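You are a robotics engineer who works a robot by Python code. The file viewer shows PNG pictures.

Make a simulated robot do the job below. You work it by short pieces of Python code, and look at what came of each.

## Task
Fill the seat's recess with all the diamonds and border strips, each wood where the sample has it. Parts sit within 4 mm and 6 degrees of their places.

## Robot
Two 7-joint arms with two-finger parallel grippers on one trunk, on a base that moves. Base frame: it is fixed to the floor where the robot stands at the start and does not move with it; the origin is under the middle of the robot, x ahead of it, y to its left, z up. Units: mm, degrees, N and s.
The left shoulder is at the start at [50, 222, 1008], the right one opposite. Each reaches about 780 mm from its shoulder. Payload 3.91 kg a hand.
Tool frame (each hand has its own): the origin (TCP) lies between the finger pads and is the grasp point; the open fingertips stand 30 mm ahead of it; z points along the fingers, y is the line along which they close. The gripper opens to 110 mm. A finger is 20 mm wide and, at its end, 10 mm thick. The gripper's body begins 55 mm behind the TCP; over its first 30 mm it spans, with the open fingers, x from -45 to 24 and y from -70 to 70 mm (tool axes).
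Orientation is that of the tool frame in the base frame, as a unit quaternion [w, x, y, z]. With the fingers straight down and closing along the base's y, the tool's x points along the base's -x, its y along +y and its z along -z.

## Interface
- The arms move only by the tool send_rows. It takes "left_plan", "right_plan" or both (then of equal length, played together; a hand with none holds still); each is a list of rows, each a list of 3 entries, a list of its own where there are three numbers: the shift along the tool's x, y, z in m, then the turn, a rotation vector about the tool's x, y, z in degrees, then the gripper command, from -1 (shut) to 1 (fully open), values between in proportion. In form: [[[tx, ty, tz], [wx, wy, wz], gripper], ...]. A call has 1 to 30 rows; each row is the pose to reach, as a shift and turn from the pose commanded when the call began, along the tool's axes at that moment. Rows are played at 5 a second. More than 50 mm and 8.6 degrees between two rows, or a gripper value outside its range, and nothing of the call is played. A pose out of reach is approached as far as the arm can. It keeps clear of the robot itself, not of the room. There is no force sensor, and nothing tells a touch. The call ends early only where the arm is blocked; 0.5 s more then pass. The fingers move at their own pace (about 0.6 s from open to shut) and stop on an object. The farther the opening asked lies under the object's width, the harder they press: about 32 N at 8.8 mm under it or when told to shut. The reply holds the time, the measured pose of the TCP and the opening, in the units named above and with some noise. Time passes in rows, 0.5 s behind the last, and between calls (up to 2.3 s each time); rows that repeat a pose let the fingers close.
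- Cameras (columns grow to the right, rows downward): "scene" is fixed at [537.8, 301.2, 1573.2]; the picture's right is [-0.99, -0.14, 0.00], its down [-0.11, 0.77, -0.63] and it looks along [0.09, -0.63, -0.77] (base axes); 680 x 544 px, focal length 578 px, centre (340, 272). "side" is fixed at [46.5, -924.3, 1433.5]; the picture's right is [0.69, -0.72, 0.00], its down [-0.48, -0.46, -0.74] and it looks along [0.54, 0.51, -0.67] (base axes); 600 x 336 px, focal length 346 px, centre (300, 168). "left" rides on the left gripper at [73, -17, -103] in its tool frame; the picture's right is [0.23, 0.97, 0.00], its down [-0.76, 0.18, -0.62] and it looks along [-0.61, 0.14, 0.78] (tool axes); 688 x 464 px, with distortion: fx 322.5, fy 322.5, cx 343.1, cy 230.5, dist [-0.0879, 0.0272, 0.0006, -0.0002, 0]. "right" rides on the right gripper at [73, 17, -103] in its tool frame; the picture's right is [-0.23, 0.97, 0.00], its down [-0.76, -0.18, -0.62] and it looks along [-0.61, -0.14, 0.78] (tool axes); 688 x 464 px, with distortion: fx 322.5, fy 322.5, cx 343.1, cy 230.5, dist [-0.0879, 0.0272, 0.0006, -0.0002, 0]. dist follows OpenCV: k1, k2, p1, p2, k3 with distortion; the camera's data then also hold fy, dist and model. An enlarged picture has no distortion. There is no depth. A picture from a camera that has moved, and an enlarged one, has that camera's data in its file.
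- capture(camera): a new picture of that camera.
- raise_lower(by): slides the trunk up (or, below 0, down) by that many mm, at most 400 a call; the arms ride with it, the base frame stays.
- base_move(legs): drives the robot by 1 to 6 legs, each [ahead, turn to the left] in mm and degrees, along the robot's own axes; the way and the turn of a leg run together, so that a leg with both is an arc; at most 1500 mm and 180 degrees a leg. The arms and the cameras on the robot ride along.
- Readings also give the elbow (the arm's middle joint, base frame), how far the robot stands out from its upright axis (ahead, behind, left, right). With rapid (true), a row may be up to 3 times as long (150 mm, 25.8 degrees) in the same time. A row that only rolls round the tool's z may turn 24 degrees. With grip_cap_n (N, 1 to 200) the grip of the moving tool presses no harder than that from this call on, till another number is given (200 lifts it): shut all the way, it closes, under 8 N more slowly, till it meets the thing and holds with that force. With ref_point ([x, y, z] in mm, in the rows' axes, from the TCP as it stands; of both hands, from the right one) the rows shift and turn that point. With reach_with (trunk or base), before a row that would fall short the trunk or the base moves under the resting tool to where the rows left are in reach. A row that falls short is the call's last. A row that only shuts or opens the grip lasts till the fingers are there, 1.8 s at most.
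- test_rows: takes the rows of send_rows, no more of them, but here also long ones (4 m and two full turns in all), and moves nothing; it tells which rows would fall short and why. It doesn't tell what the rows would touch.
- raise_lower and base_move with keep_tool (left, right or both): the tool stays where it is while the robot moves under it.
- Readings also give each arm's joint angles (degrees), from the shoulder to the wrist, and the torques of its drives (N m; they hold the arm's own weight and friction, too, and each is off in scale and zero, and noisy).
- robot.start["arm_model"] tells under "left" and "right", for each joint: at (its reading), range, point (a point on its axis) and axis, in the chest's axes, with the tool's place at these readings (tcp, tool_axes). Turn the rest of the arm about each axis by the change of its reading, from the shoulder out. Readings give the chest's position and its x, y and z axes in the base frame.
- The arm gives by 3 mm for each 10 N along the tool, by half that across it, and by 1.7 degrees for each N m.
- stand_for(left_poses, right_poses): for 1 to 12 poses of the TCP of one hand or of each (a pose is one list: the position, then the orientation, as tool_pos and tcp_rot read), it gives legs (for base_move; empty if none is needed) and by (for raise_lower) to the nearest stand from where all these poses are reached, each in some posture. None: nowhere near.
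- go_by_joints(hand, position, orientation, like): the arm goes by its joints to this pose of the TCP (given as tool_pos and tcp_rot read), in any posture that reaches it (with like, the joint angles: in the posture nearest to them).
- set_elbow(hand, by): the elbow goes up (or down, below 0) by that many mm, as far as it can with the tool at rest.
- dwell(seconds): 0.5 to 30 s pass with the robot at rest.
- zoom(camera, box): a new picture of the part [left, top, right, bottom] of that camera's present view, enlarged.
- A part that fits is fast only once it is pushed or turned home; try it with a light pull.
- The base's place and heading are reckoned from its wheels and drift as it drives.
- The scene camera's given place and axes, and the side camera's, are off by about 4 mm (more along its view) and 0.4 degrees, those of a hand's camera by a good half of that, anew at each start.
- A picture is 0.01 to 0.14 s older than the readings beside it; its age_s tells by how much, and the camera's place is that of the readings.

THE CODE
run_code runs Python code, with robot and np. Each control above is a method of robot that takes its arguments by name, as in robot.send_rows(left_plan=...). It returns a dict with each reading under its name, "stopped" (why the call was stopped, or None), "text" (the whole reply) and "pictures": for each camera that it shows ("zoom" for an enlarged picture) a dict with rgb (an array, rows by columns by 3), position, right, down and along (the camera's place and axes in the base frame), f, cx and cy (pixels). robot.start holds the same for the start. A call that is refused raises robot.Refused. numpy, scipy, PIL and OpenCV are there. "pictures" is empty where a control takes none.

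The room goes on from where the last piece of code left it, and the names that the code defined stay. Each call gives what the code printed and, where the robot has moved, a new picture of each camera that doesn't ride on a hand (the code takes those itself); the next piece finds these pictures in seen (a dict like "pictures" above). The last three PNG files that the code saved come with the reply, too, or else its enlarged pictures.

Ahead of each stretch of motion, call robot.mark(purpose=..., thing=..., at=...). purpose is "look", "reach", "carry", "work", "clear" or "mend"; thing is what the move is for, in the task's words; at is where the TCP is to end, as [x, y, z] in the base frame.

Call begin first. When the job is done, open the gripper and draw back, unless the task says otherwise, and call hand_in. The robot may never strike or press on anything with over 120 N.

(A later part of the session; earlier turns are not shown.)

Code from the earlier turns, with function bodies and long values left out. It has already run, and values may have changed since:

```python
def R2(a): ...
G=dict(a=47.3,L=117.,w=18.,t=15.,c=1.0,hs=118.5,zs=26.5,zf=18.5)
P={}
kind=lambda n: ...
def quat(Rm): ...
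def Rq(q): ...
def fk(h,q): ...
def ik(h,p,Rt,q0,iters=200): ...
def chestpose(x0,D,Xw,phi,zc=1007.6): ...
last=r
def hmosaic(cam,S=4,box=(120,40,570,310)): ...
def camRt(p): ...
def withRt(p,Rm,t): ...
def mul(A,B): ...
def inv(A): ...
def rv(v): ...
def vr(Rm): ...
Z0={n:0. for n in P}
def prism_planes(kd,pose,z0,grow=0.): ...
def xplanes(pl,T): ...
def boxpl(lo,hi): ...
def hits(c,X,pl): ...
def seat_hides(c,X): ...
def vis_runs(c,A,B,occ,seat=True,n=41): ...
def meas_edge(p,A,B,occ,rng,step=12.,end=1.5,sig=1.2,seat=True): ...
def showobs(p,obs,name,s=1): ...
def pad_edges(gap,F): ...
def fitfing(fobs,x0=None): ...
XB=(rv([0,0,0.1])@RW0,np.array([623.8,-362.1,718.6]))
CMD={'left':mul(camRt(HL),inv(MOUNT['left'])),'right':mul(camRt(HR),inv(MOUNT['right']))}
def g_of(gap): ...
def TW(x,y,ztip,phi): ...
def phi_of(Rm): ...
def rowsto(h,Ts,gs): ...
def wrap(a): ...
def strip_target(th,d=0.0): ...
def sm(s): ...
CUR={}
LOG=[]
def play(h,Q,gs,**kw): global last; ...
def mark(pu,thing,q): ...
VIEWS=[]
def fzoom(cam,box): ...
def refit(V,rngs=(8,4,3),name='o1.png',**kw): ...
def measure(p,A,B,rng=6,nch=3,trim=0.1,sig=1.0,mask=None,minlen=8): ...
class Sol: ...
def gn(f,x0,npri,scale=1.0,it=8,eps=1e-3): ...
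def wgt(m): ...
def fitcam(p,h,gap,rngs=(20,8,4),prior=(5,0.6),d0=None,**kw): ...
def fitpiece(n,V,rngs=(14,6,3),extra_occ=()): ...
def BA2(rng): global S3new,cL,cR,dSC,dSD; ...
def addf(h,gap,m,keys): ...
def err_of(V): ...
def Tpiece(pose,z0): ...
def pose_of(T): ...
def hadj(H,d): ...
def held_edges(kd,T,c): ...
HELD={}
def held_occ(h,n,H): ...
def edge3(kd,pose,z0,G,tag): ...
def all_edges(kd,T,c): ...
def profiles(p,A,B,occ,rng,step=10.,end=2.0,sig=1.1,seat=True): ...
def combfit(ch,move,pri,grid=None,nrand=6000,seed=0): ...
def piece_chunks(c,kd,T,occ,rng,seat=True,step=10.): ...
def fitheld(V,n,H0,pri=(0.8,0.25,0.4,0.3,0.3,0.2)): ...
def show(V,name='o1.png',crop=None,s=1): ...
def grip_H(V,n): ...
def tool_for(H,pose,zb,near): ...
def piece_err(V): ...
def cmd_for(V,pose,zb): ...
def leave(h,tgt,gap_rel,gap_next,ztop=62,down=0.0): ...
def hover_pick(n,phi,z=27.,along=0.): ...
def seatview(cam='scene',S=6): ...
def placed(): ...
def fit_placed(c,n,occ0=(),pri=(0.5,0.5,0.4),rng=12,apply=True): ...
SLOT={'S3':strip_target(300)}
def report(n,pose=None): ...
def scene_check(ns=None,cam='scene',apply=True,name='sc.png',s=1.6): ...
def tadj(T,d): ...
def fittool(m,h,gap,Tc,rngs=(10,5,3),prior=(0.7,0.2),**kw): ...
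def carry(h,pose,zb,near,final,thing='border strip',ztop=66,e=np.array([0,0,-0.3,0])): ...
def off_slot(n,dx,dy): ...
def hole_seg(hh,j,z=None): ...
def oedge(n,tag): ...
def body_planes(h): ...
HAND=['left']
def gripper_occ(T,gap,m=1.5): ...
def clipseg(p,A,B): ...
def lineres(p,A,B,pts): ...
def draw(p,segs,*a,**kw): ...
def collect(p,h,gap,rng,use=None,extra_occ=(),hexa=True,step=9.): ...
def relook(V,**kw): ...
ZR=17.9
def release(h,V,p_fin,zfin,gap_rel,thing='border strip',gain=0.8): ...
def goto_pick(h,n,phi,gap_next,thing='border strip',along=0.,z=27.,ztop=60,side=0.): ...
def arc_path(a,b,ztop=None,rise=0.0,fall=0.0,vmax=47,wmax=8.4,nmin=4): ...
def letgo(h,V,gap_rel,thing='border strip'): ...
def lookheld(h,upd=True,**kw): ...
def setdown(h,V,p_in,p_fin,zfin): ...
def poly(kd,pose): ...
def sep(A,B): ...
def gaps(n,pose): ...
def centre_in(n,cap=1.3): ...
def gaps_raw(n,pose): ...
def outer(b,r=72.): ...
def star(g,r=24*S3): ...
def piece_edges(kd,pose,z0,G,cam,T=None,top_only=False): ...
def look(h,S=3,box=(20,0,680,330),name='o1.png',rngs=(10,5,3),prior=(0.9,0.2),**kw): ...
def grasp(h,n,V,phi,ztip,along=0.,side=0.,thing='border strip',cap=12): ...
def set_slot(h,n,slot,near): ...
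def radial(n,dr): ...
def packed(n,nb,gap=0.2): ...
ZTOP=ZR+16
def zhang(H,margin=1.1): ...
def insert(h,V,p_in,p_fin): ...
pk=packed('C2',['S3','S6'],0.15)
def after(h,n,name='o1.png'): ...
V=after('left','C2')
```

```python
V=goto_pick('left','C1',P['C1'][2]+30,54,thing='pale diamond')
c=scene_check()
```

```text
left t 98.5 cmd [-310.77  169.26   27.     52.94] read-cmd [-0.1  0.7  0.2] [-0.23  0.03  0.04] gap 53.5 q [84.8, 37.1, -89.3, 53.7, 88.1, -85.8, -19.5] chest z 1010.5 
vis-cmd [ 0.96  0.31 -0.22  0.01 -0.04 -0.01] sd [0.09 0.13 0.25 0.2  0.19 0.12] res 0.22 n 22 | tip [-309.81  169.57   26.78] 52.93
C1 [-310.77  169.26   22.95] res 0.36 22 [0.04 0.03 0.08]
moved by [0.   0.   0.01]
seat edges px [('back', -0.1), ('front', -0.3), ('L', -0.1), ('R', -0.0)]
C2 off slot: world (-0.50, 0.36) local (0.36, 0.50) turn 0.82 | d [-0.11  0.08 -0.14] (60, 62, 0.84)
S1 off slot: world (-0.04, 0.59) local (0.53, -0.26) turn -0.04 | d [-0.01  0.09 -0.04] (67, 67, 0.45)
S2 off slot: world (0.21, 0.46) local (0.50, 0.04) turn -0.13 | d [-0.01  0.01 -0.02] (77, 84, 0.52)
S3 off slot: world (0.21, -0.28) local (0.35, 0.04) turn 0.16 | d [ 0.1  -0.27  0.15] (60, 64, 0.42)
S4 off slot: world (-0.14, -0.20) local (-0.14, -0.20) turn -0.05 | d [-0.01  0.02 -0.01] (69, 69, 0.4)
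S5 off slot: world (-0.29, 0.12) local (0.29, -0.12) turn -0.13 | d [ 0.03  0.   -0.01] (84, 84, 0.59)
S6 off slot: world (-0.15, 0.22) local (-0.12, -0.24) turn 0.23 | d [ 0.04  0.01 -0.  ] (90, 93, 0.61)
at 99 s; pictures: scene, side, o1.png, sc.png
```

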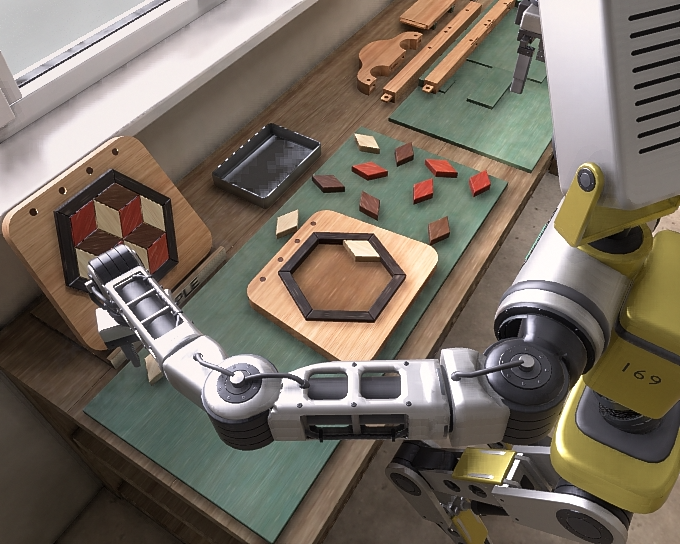

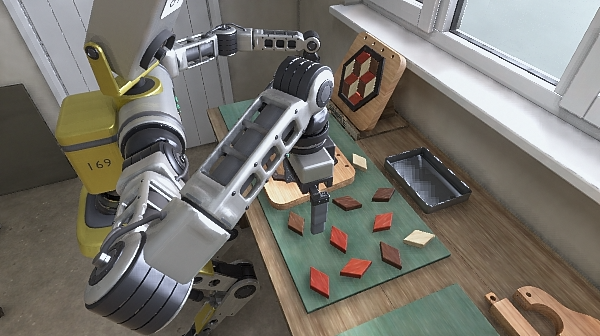

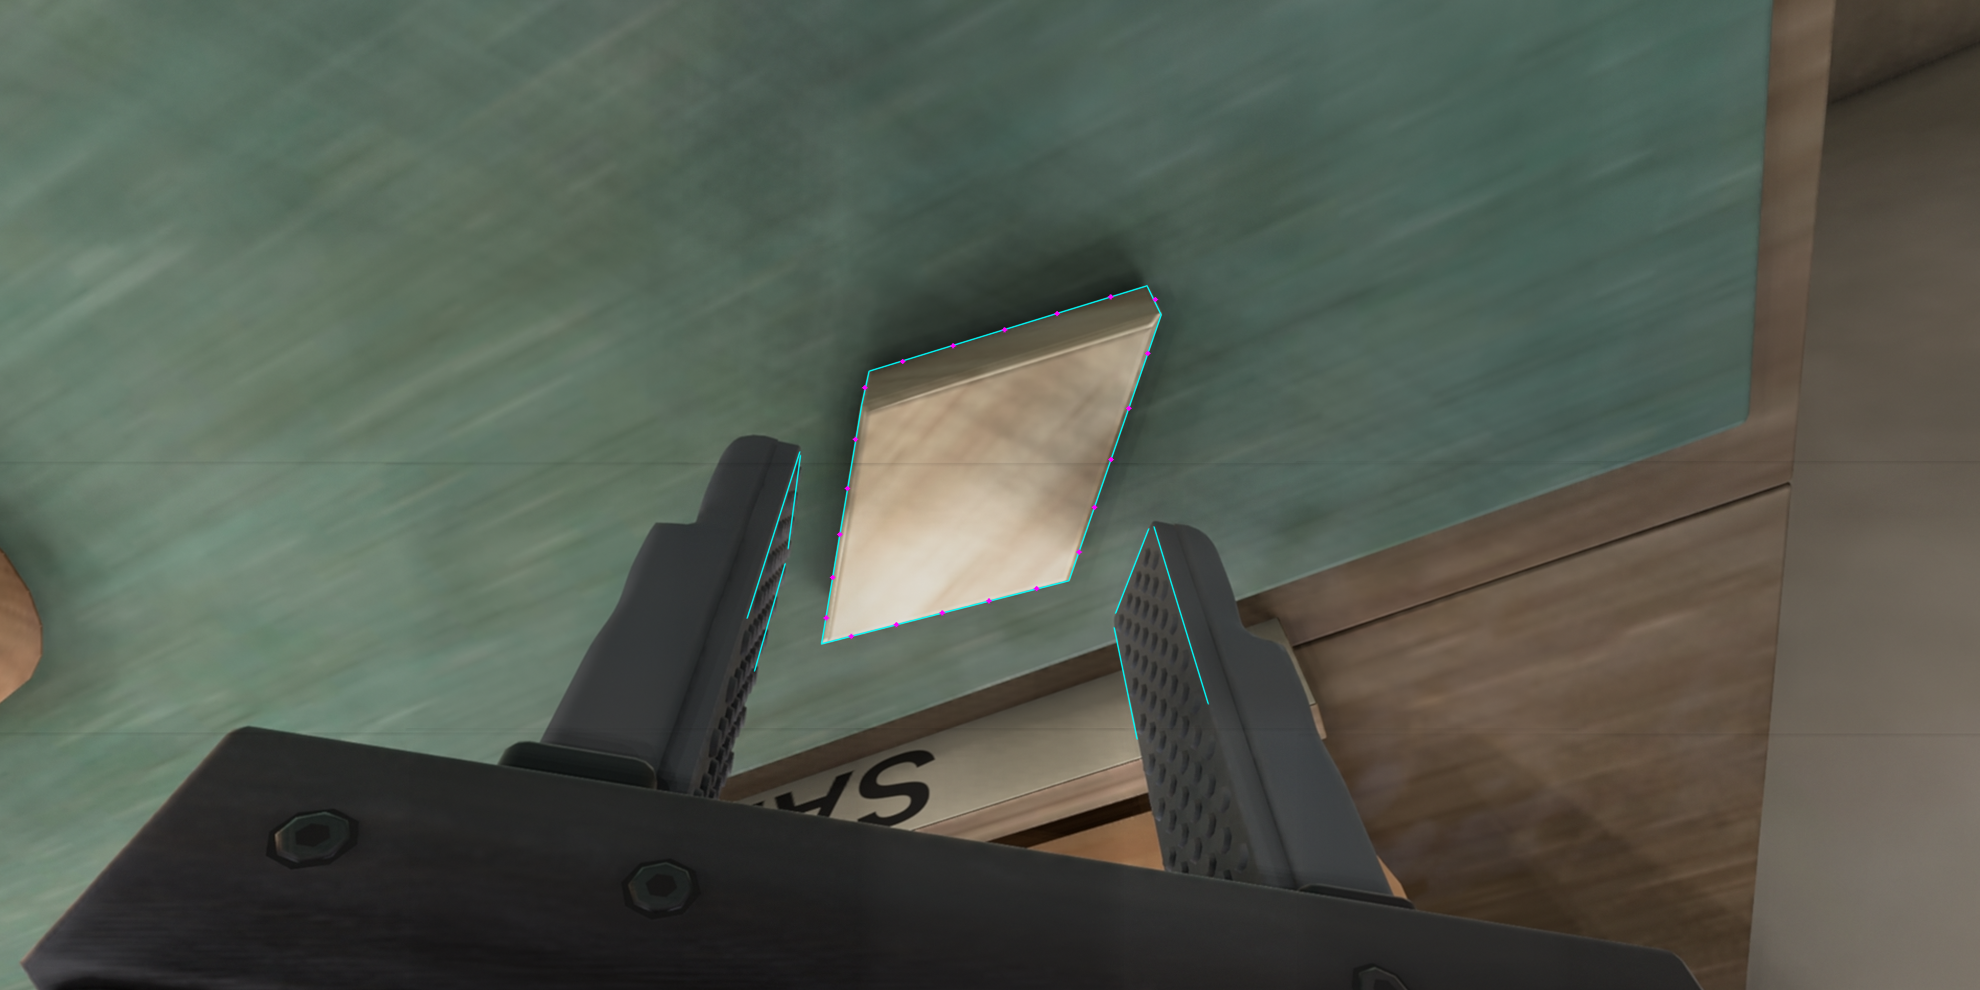

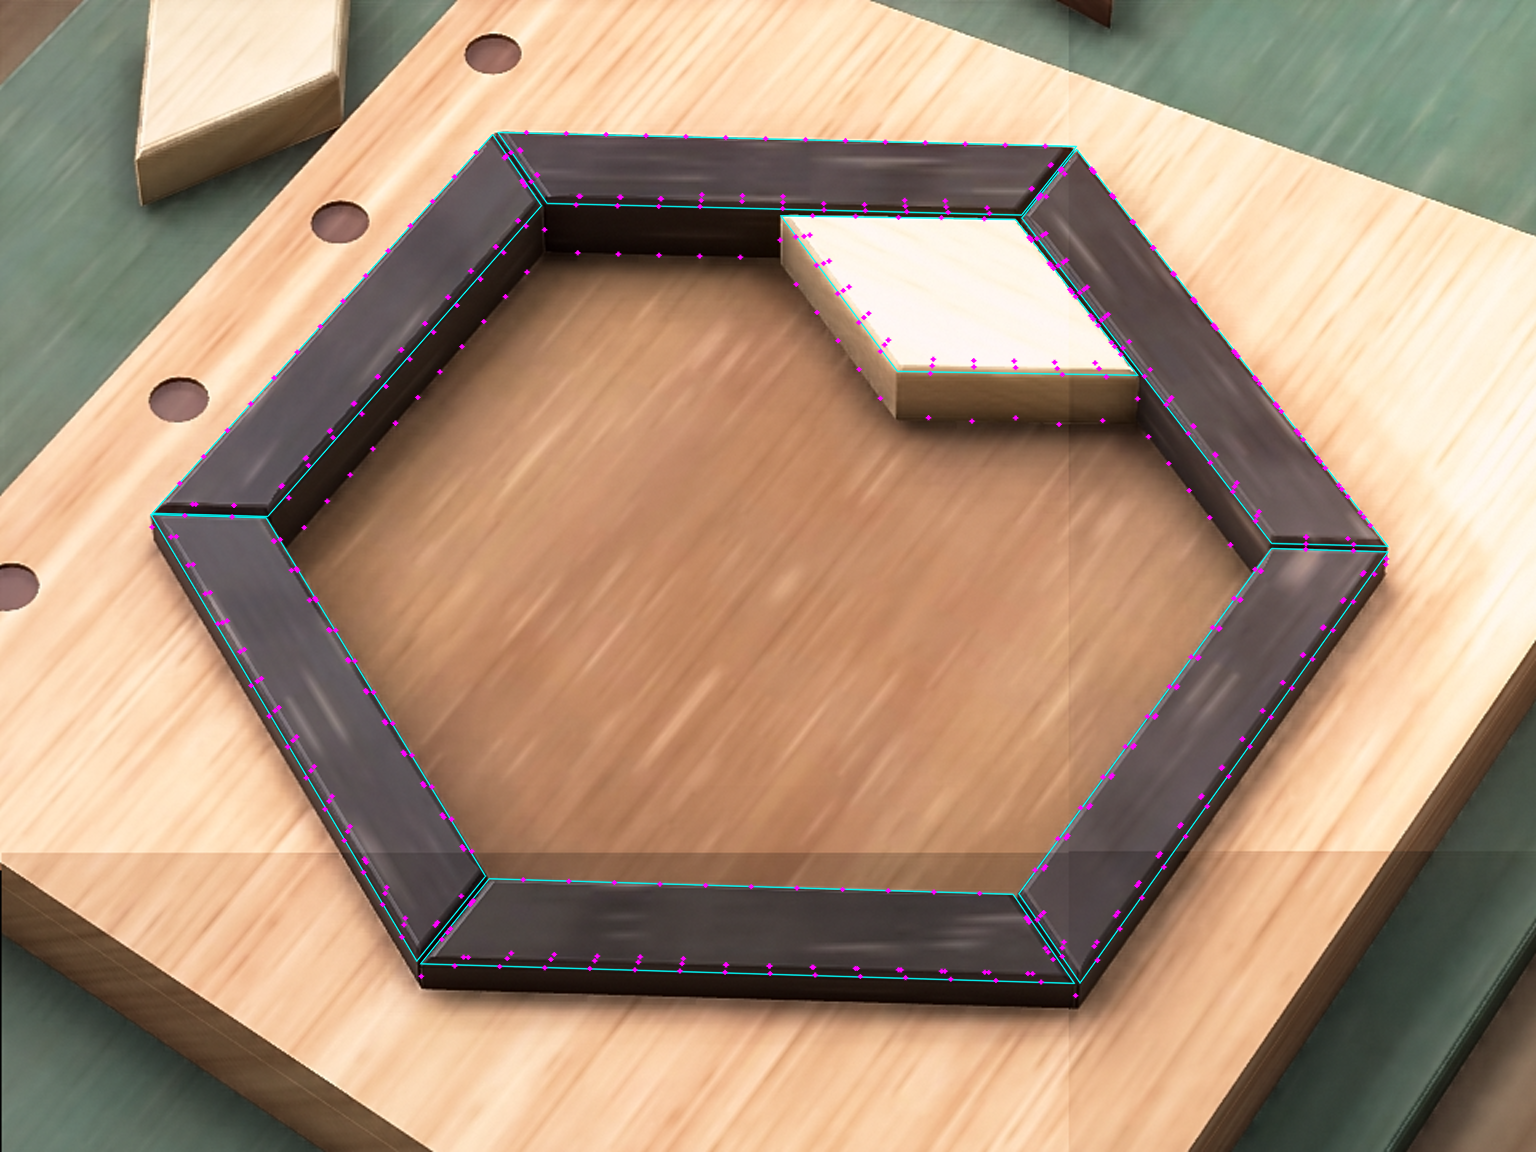

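```python
_play0=play
def play(h,Q,gs,**kw):
    r=_play0(h,Q,gs,**kw); print('   torques',r[h+'_joint torques']); return r
V=grasp('left','C1',V,P['C1'][2]+30,10.0,thing='pale diamond')
set_slot('left','C1',outer(180),120)
V=carry('left',radial('C1',-0.3),37.5,120,(SLOT['C1'],25),thing='pale diamond',e=np.array([0.3,0.5,-0.5,0]))
print(gaps('C1',pose_of(mul(V['T'],V['H'])))); pk=packed('C1',['S1','S2'],0.35)
```

```text
left t 101.0 cmd [-311.73  168.95   10.22   52.96] read-cmd [-2.5  0.6 -0.3] [-0.23  0.03  0.02] gap 40.6 q [83.9, 36.9, -91.5, 52.8, 89.2, -83.2, -20.0] chest z 1011.1 
   torques [14.03, 0.71, 3.45, 0.19, 0.07, -0.14, 0.07]
numpy/_core/fromnumeric.py:3860: RuntimeWarning: Mean of empty slice.
  return _methods._mean(a, axis=axis, dtype=dtype,
numpy/_core/_methods.py:144: RuntimeWarning: invalid value encountered in scalar divide
  ret = ret.dtype.type(ret / rcount)
vis-cmd [0. 0. 0. 0. 0. 0.] sd [0.9 0.9 0.9 0.2 0.2 0.2] res nan n 0 | tip [-311.73  168.95   10.22] 52.96
held d [-0.77 -0.    0.04 -0.07 -0.06 -0.08] sd [0.06 0.04 0.14 0.17 0.14 0.09] (60, 61, 0.54) | in W [-311.26  169.59   23.04] z 0.18 tilt [ 0.03 -0.09]
H [-7.900e-01  1.000e-02  4.004e+01]
slot [-72.   0.  90.] hand 119.9
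15 rows
left t 104.6 cmd [-71.6   -1.17  48.04 119.92] read-cmd [ 0.3  0.6 -0.8] [ 0.1   0.05 -0.06] gap 40.6 q [87.8, 30.1, -92.1, 104.9, 87.2, -87.4, 105.7] chest z 1010.6 
   torques [10.91, 0.36, 4.66, 0.29, -0.05, -0.09, 0.04]
vis-cmd [-0.17  0.82 -0.2   0.28  0.13 -0.12] sd [0.15 0.16 0.19 0.08 0.06 0.07] res 0.22 n 57 | tip [-71.77  -0.36  47.84] 119.8
held d [-0.04  0.01 -0.01 -0.04 -0.02  0.03] sd [0.04 0.04 0.05 0.17 0.18 0.09] (52, 61, 0.53) | in W [-72.23   0.4   89.85] z 37.81 tilt [ 0.26 -0.29]
C1 off slot: world (-0.23, 0.40) local (0.40, 0.23) turn -0.15 z 37.81
{'S1': 0.64, 'S2': 0.71}
packed C1 off slot: world (-0.59, 0.33) local (0.33, 0.59) turn 0.00 {'S1': 0.35, 'S2': 0.35}
at 105 s; pictures: scene, side, o1.png
```

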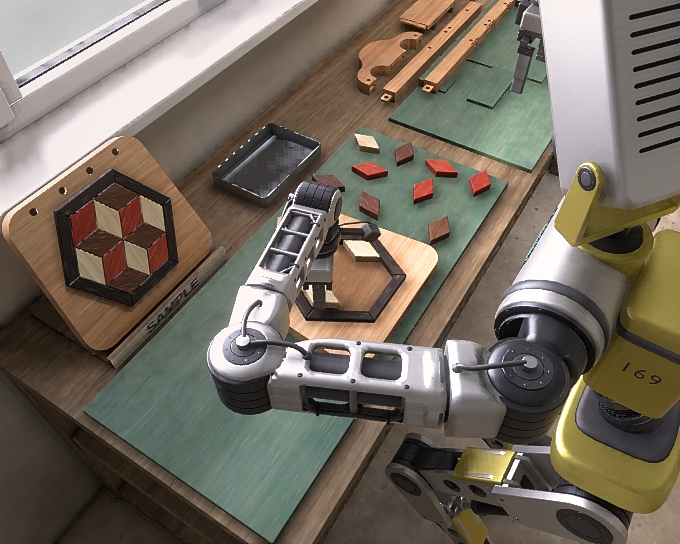

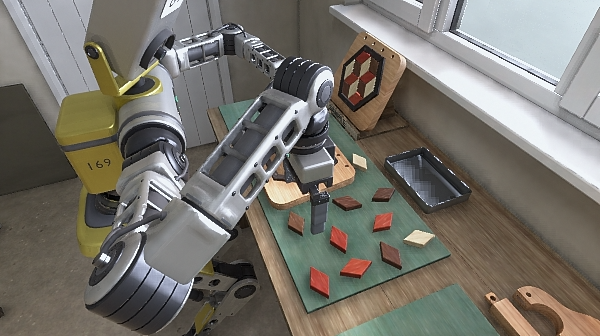

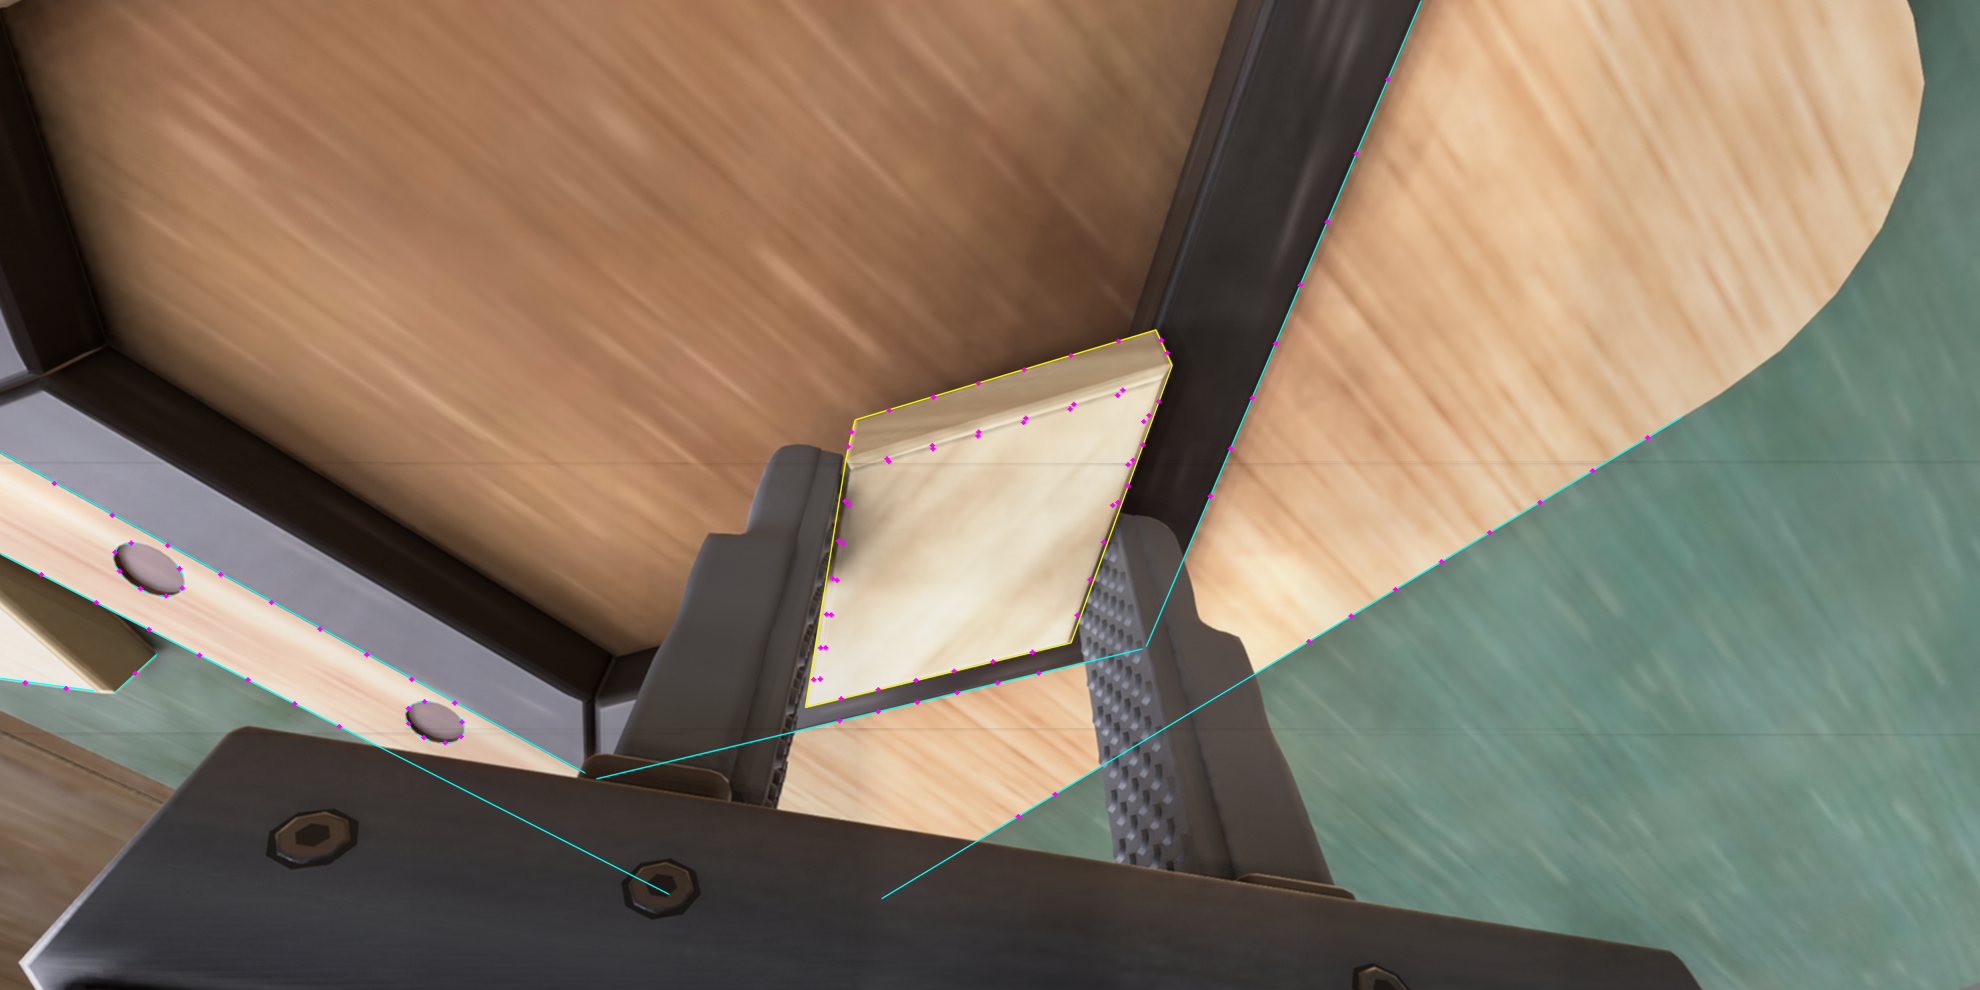

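```python
V=insert('left',V,pose_of(mul(V['T'],V['H']))*[1,1,0]+[0,0,SLOT['C1'][2]],pk)
```

```text
left t 106.1 cmd [-71.98  -1.19  35.2  120.06] read-cmd [-1.4  1.2 -1.4] [ 0.1   0.05 -0.2 ] gap 40.6 q [86.4, 30.1, -92.9, 104.6, 85.7, -86.3, 105.7] chest z 1010.6 
   torques [11.36, -0.56, 4.52, 0.25, 0.11, -0.21, 0.0]
vis-cmd [ 0.11  0.57 -0.38  0.21  0.15 -0.18] sd [0.16 0.2  0.21 0.1  0.08 0.08] res 0.27 n 38 | tip [-71.87  -0.62  34.82] 119.88
held d [ 0.12 -0.02  0.   -0.14 -0.48  0.08] sd [0.04 0.03 0.05 0.17 0.16 0.09] (58, 61, 0.67) | in W [-72.34   0.11  89.85] z 24.8 tilt [ 0.65 -0.56]
C1 off slot: world (-0.34, 0.12) local (0.12, 0.34) turn -0.06 z 24.79
{'S1': 0.46, 'S2': 0.72} tips above parts 0.92
at 106 s; pictures: scene, side, o1.png
```

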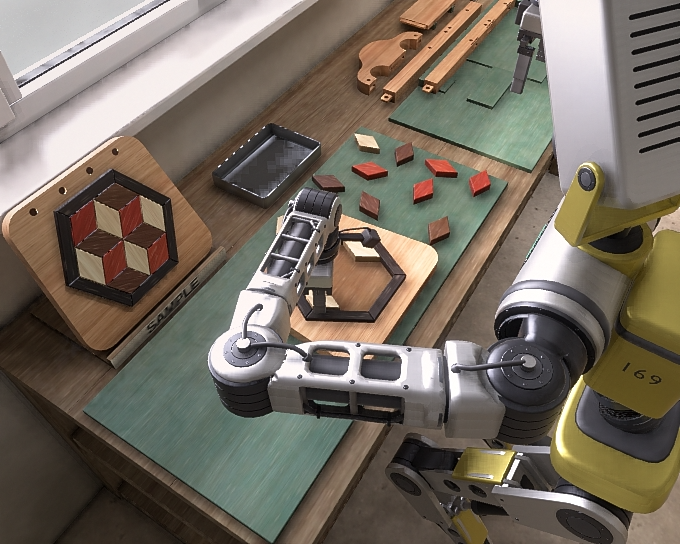

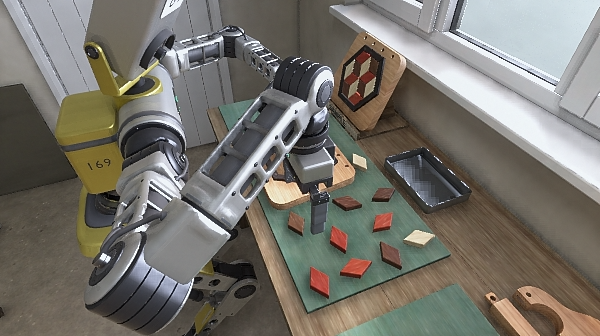

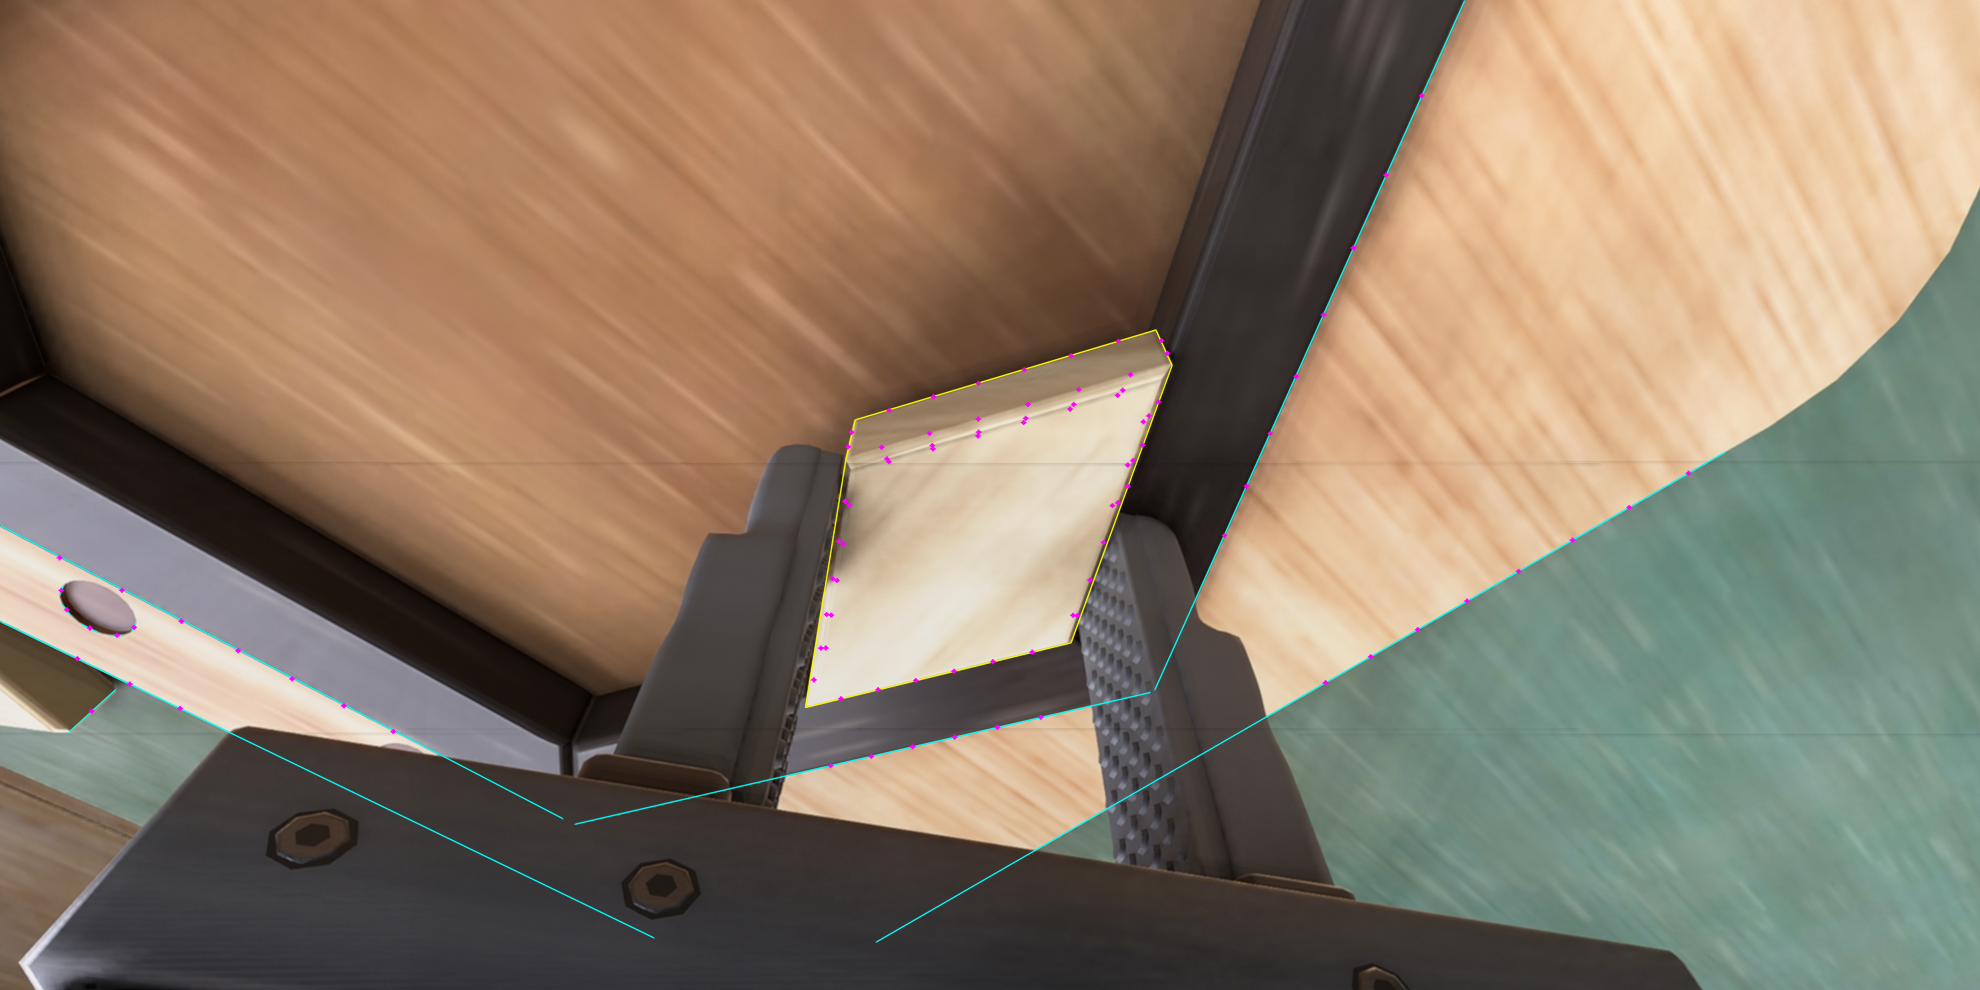

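```python
release('left',V,pk,zhang(V['H']),50,thing='pale diamond',gain=1.0)
park=np.array([-370.,-90,80,90]); Q=arc_path(CUR['left'],park,ztop=80)
mark('clear','pale diamond',park); play('left',Q,g_of(50))
c=scene_check()
def chestT(T):
    Rc=np.array(last['chest axes']); Rc=Rc.T if Rc[0,1]<0 else Rc
    return mul(inv((Rc,np.array(last['chest position']))),mul(XB,T))
print(fk('left',last['left_joint angles'])[0],chestT(TW(*park))[1])
for n in ('B4','B2','R2'):
    T=chestT(TW(*P[n][:2],90,P[n][2]+30 if n!='B2' else P[n][2]+30))
    for g in ([85,60,92,110,-86,-86,0],[85,60,92,110,94,86,0],[85,60,-92,110,86,-86,0]):
        q,e=ik('right',T[1],T[0],g); print(n,q.round(),round(e,2),fk('right',q)[2][3].round())
```

```text
left t 107.0 cmd [-72.26  -0.95  35.38 120.13] read-cmd [-1.2  0.9 -1.4] [ 0.1   0.05 -0.27] gap 49.8 q [86.4, 30.1, -92.8, 104.6, 85.7, -86.3, 105.6] chest z 1010.7 
   torques [10.91, 0.06, 4.44, 0.52, -0.02, -0.09, 0.06]
left t 109.7 cmd [-370.  -90.   80.   90.] read-cmd [-1.4 -0.9 -2. ] [-0.06 -0.25 -0.11] gap 49.8 q [87.6, 90.8, -85.8, 123.9, 91.2, -91.3, 34.0] chest z 1009.0 
   torques [4.11, 0.04, 4.1, -0.26, -0.09, -0.25, 0.1]
seat edges px [('back', -0.0), ('front', -0.3), ('L', -0.1), ('R', -0.0)]
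C1 off slot: world (-0.46, 0.61) local (0.61, 0.46) turn 0.24 | d [0.13 0.27 0.24] (40, 45, 0.45)
C2 off slot: world (-0.44, 0.44) local (0.44, 0.44) turn 0.85 | d [0.06 0.09 0.03] (60, 62, 0.76)
S1 off slot: world (-0.07, 0.60) local (0.56, -0.24) turn 0.02 | d [-0.03  0.01  0.06] (67, 67, 0.49)
S2 off slot: world (0.25, 0.45) local (0.51, 0.01) turn -0.09 | d [ 0.04 -0.01  0.03] (74, 84, 0.51)
S3 off slot: world (0.09, -0.07) local (0.11, 0.04) turn 0.18 | d [-0.12  0.21  0.02] (57, 62, 0.35)
S4 off slot: world (-0.11, -0.21) local (-0.11, -0.21) turn -0.05 | d [ 0.02 -0.   -0.  ] (69, 69, 0.5)
S5 off slot: world (-0.29, 0.12) local (0.29, -0.12) turn -0.12 | d [-0.   -0.    0.01] (84, 84, 0.57)
S6 off slot: world (-0.15, 0.22) local (-0.12, -0.24) turn 0.23 | d [-0.  0.  0.] (91, 93, 0.6)
[ 318.10463025  378.728541   -181.45227534] [ 318.23557125  377.50285814 -180.4       ]
B4 [  43.  -22.   14.  135.  -96. -114.  -15.] 40.0 [ 253. -115. -191.]
B4 [ 43. -22.  14. 135.  84. 114. 165.] 40.0 [ 253. -115. -191.]
B4 [ 91.  61. -87. 132.  93. -93. 129.] 0.0 [ 210. -474.    4.]
B2 [  55.  -22.   31.   97.  -62. -114.  -35.] 40.0 [ 290. -120. -145.]
B2 [ 55. -22.  31.  97. 118. 114. 146.] 40.0 [ 290. -120. -145.]
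B2 [ 91.  42. -88.  94.  91. -93.  57.] 0.0 [ 283. -408.    5.]
R2 [  59.  -22.   47.  114.  -75. -114.   -6.] 40.0 [ 299. -124. -132.]
R2 [ 60. -22.  48. 114. 104. 114. 171.] 40.0 [ 300. -124. -129.]
R2 [ 91.  66. -87. 112.  92. -93. 107.] 0.0 [ 188. -486.    3.]
at 110 s; pictures: scene, side, sc.png
```

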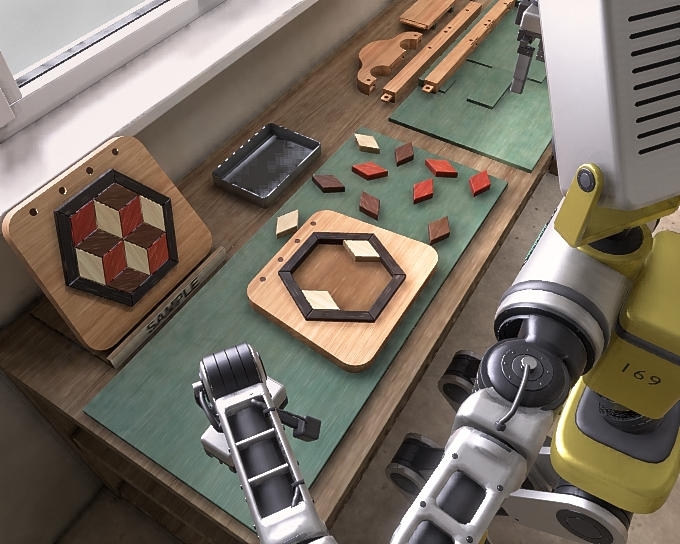

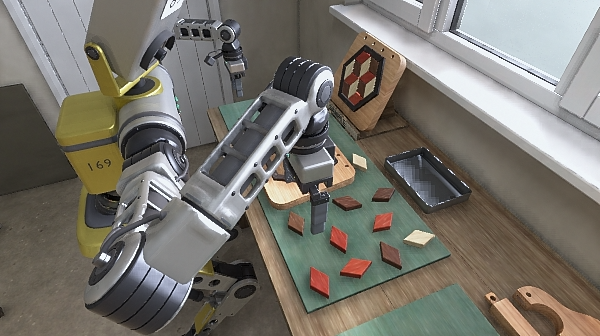

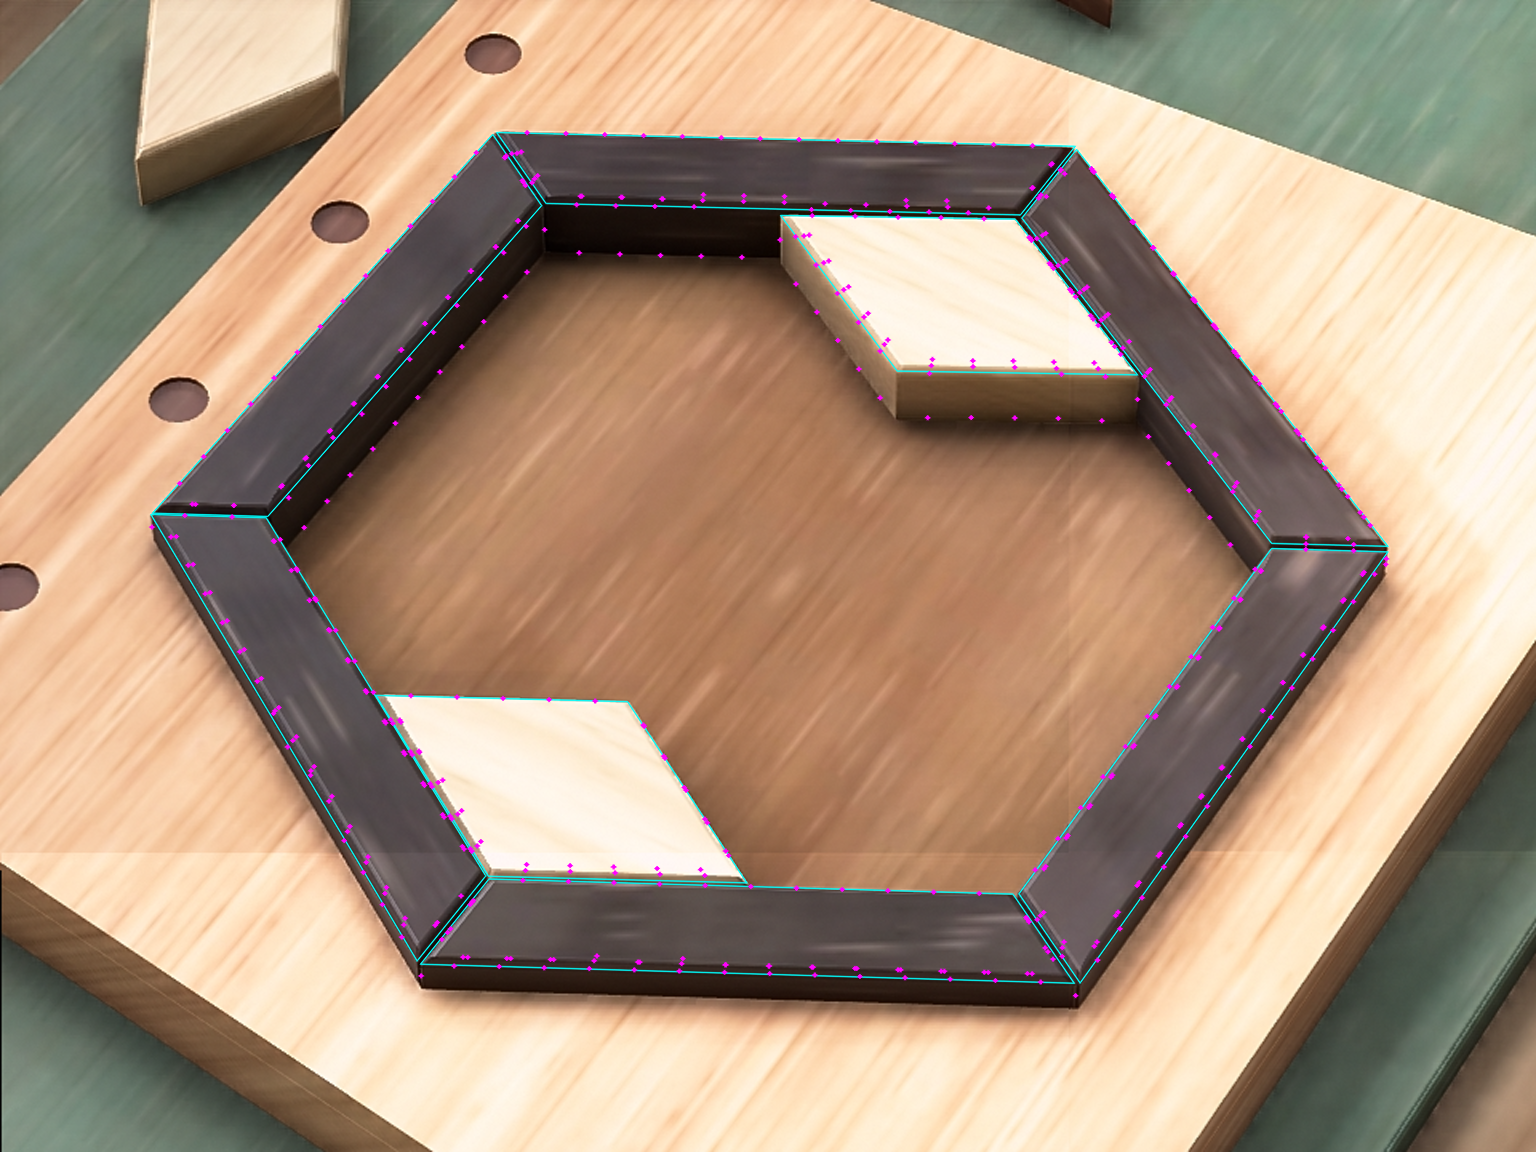

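```python
q0=np.array(last['right_joint angles']); tgt=np.r_[P['R4'][:2],95,P['R4'][2]+30]; T=chestT(TW(*tgt))
qg,e=ik('right',T[1],T[0],[90,88,-88,120,-90,92,-90]); print(q0,qg.round(1),e)
for s_ in np.linspace(0,1,7):
    p,Rm,pts,_=fk('right',q0+s_*(qg-q0)); print(p.round(),Rm[:,2].round(2),pts[3].round())
PLAN=[('R4',outer(120),30,60),('B4',outer(240),30,0),('R3',outer(300),-30,0),('B3',outer(60),30,0),
      ('R2',star(210),30,60),('B2',star(150),30,0),('C3',star(90),-30,60),('R1',star(30),-30,0),('B1',star(330),-30,120),('C4',star(270),-30,60)]
def finger_room(n,phi,gap,gone=(),side=0.):
    o={}
    for s_ in(-1,1):
        y0,y1=sorted([s_*gap/2+side,s_*(gap/2+11)+side]); F=np.array([[10,y0],[10,y1],[-10,y1],[-10,y0]])@R2(phi).T+P[n][:2]
        for m in P:
            if m!=n and Z0[m]==0 and m not in gone: o[m]=min(o.get(m,99),sep(F,poly(kind(m),P[m])))
        o['seat']=min(o.get('seat',99),sep(F,np.array([[158,-134.8],[132,134.8],[-132,134.8],[-158,-134.8]])))
    m=min(o,key=o.get); return m,round(o[m],1)
gone=[]
for n,s_,o,ph in PLAN:
    pp=P[n][2]+o; T=chestT(TW(*P[n][:2],10,pp)); q,e=ik('right',T[1],T[0],[85,50,-90,90,-90,88,-90]); T2=chestT(TW(*s_[:2],35,ph)); q2,e2=ik('right',T2[1],T2[0],[85,20,-90,90,-90,88,-90])
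    print(n,'pick',round(pp),'turn',round(ph-pp),'end angle ok',round(wrap(2*(P[n][2]+ph-pp-s_[2]))/2,1),finger_room(n,pp,54,gone),q.round(),round(e,1),q2[6].round(),round(e2,1)); gone.append(n)
```

```text
[  18.9  106.8   15.6  115.6  -58.2  112.5 -148.4] [ 91.7  92.2 -86.4 124.6 -87.   94.4 -93.9] 0.004779602457066283
[ 271. -383.   23.] [ 0.  0. -1.] [  39. -506.   92.]
[ 275. -399.   -9.] [ 0.    0.02 -1.  ] [  29. -511.   73.]
[ 281. -408.  -43.] [ 0.    0.03 -1.  ] [  26. -515.   53.]
[ 288. -409.  -78.] [ 0.    0.04 -1.  ] [  28. -518.   35.]
[ 296. -404. -110.] [-0.    0.04 -1.  ] [  35. -519.   19.]
[ 304. -394. -139.] [-0.    0.03 -1.  ] [  46. -520.    8.]
[ 311. -383. -165.] [ 0.  0. -1.] [  58. -520.    1.]
R4 pick 35 turn 25 end angle ok 0.0 ('R3', np.float64(18.7)) [ 80.  91. -93. 124. -97.  79. -93.] 0.0 -84.0 0.0
B4 pick 32 turn -32 end angle ok 0.0 ('seat', np.float64(35.4)) [  81.   61.  -94.  131. -101.   84.  -52.] 0.0 2.0 0.0
R3 pick 58 turn -58 end angle ok 0.0 ('R2', np.float64(16.6)) [  82.   75.  -92.  104.  -94.   81. -119.] 0.0 -1.0 0.0
B3 pick 35 turn -35 end angle ok 0.0 ('C4', np.float64(17.2)) [  83.   58.  -91.   79.  -93.   83. -105.] 0.0 -25.0 0.0
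R2 pick 28 turn 32 end angle ok 0.0 ('R1', np.float64(53.1)) [ 82.  66. -92. 111. -97.  82. -73.] 0.0 -66.0 0.0
B2 pick 84 turn -84 end angle ok 0.0 ('seat', np.float64(25.0)) [  83.   42.  -92.   93.  -95.   84. -123.] 0.0 -15.0 0.0
C3 pick -28 turn 88 end angle ok 0.0 ('seat', np.float64(-0.0)) [ 84.   2. -90.  38. -93.  85. -27.] 0.0 -80.0 0.0
R1 pick 80 turn -80 end angle ok 0.0 ('C4', np.float64(32.8)) [  83.   44.  -91.   74.  -93.   83. -141.] 0.0 -17.0 0.0
B1 pick 66 turn 54 end angle ok 0.0 ('seat', np.float64(54.9)) [  84.   24.  -91.   54.  -93.   84. -127.] 0.0 -129.0 0.0
C4 pick 47 turn 13 end angle ok 0.0 ('seat', 99) [  83.   36.  -90.   43.  -91.   84. -131.] 0.0 -63.0 0.0
at 110 s; pictures: none, as the robot has not moved
```

```python
TBr=mul(XB,TW(*tgt))
mark('reach','red diamond',np.r_[tgt[:2],10,tgt[3]])
r=robot.go_by_joints(hand='right',position=[float(v) for v in TBr[1]],orientation=[float(v) for v in quat(TBr[0])],like=[float(v) for v in qg]); last=r; print(r['text'])
CMD['right']=TBr; CUR['right']=tgt.copy()
if not r['stopped']:
    Q=arc_path(CUR['right'],np.r_[tgt[:2],28,tgt[3]],nmin=4)
    play('right',Q,np.interp(np.arange(4),[0,2],[0.5,g_of(54)]))
    V=look('right',rngs=(20,10,5,3),prior=(1.5,0.25)); old=P['R4'].copy(); fitpiece('R4',V,rngs=(8,4,3)); print(P['R4']-old)
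```

```text
time_s: 112.9
left_tool_pos: [691.4, 13.8, 826.3]
left_tcp_rot: [-0.001, 0.208, 0.978, -0.001]
left_finger_gap: 49.8
left_joint angles: [88.1, 90.6, -85.3, 123.8, 91.7, -92.2, 34.2]
left_joint torques: [4.09, 0.17, 4.36, -0.52, 0.01, -0.19, 0.07]
left_elbow: [525.2, 248.5, 1005.0]
right_tool_pos: [365.4, -674.6, 842.1]
right_tcp_rot: [-0.003, 0.634, 0.774, 0.0]
right_finger_gap: 110.0
right_joint angles: [59.9, 92.5, -54.3, 124.6, -85.6, 94.1, -93.6]
right_joint torques: [4.43, 4.87, 3.73, -0.5, -0.12, -0.03, 0.01]
right_elbow: [78.7, -695.6, 1012.1]
trunk travel left (down, up): [-250.0, 232.0]
robot x, y, heading: [245.4, -195.3, -25.0]
stands out: [374.0, 293.0, 581.0, 582.0]
chest position: [244.1, -196.2, 1004.2]
chest axes: [[0.9074, -0.4204, -0.0001], [0.4204, 0.9074, 0.0], [0.0001, 0.0, 1.0]]
right t 114.1 cmd [ 390.2  -109.8    28.     35.47] read-cmd [ 0.1 -0.   0.3] [-0.33  0.09 -0.21] gap 53.6 q [52.3, 92.3, -61.0, 124.4, -93.6, 82.3, -93.5] chest z 1004.2 
   torques [4.49, 6.24, 3.82, -0.16, 0.06, -0.05, -0.04]
vis-cmd [ 0.16 -0.67  1.64 -0.3   0.25 -0.1 ] sd [0.11 0.05 0.18 0.05 0.11 0.04] res 0.2 n 54 | tip [ 390.36 -110.46   29.64] 35.37
R4 [ 390.14 -109.79    5.42] res 0.12 22 [0.04 0.03 0.07]
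[-0.05379905  0.00284617 -0.05558169]
at 114 s; pictures: scene, side, o1.png
```

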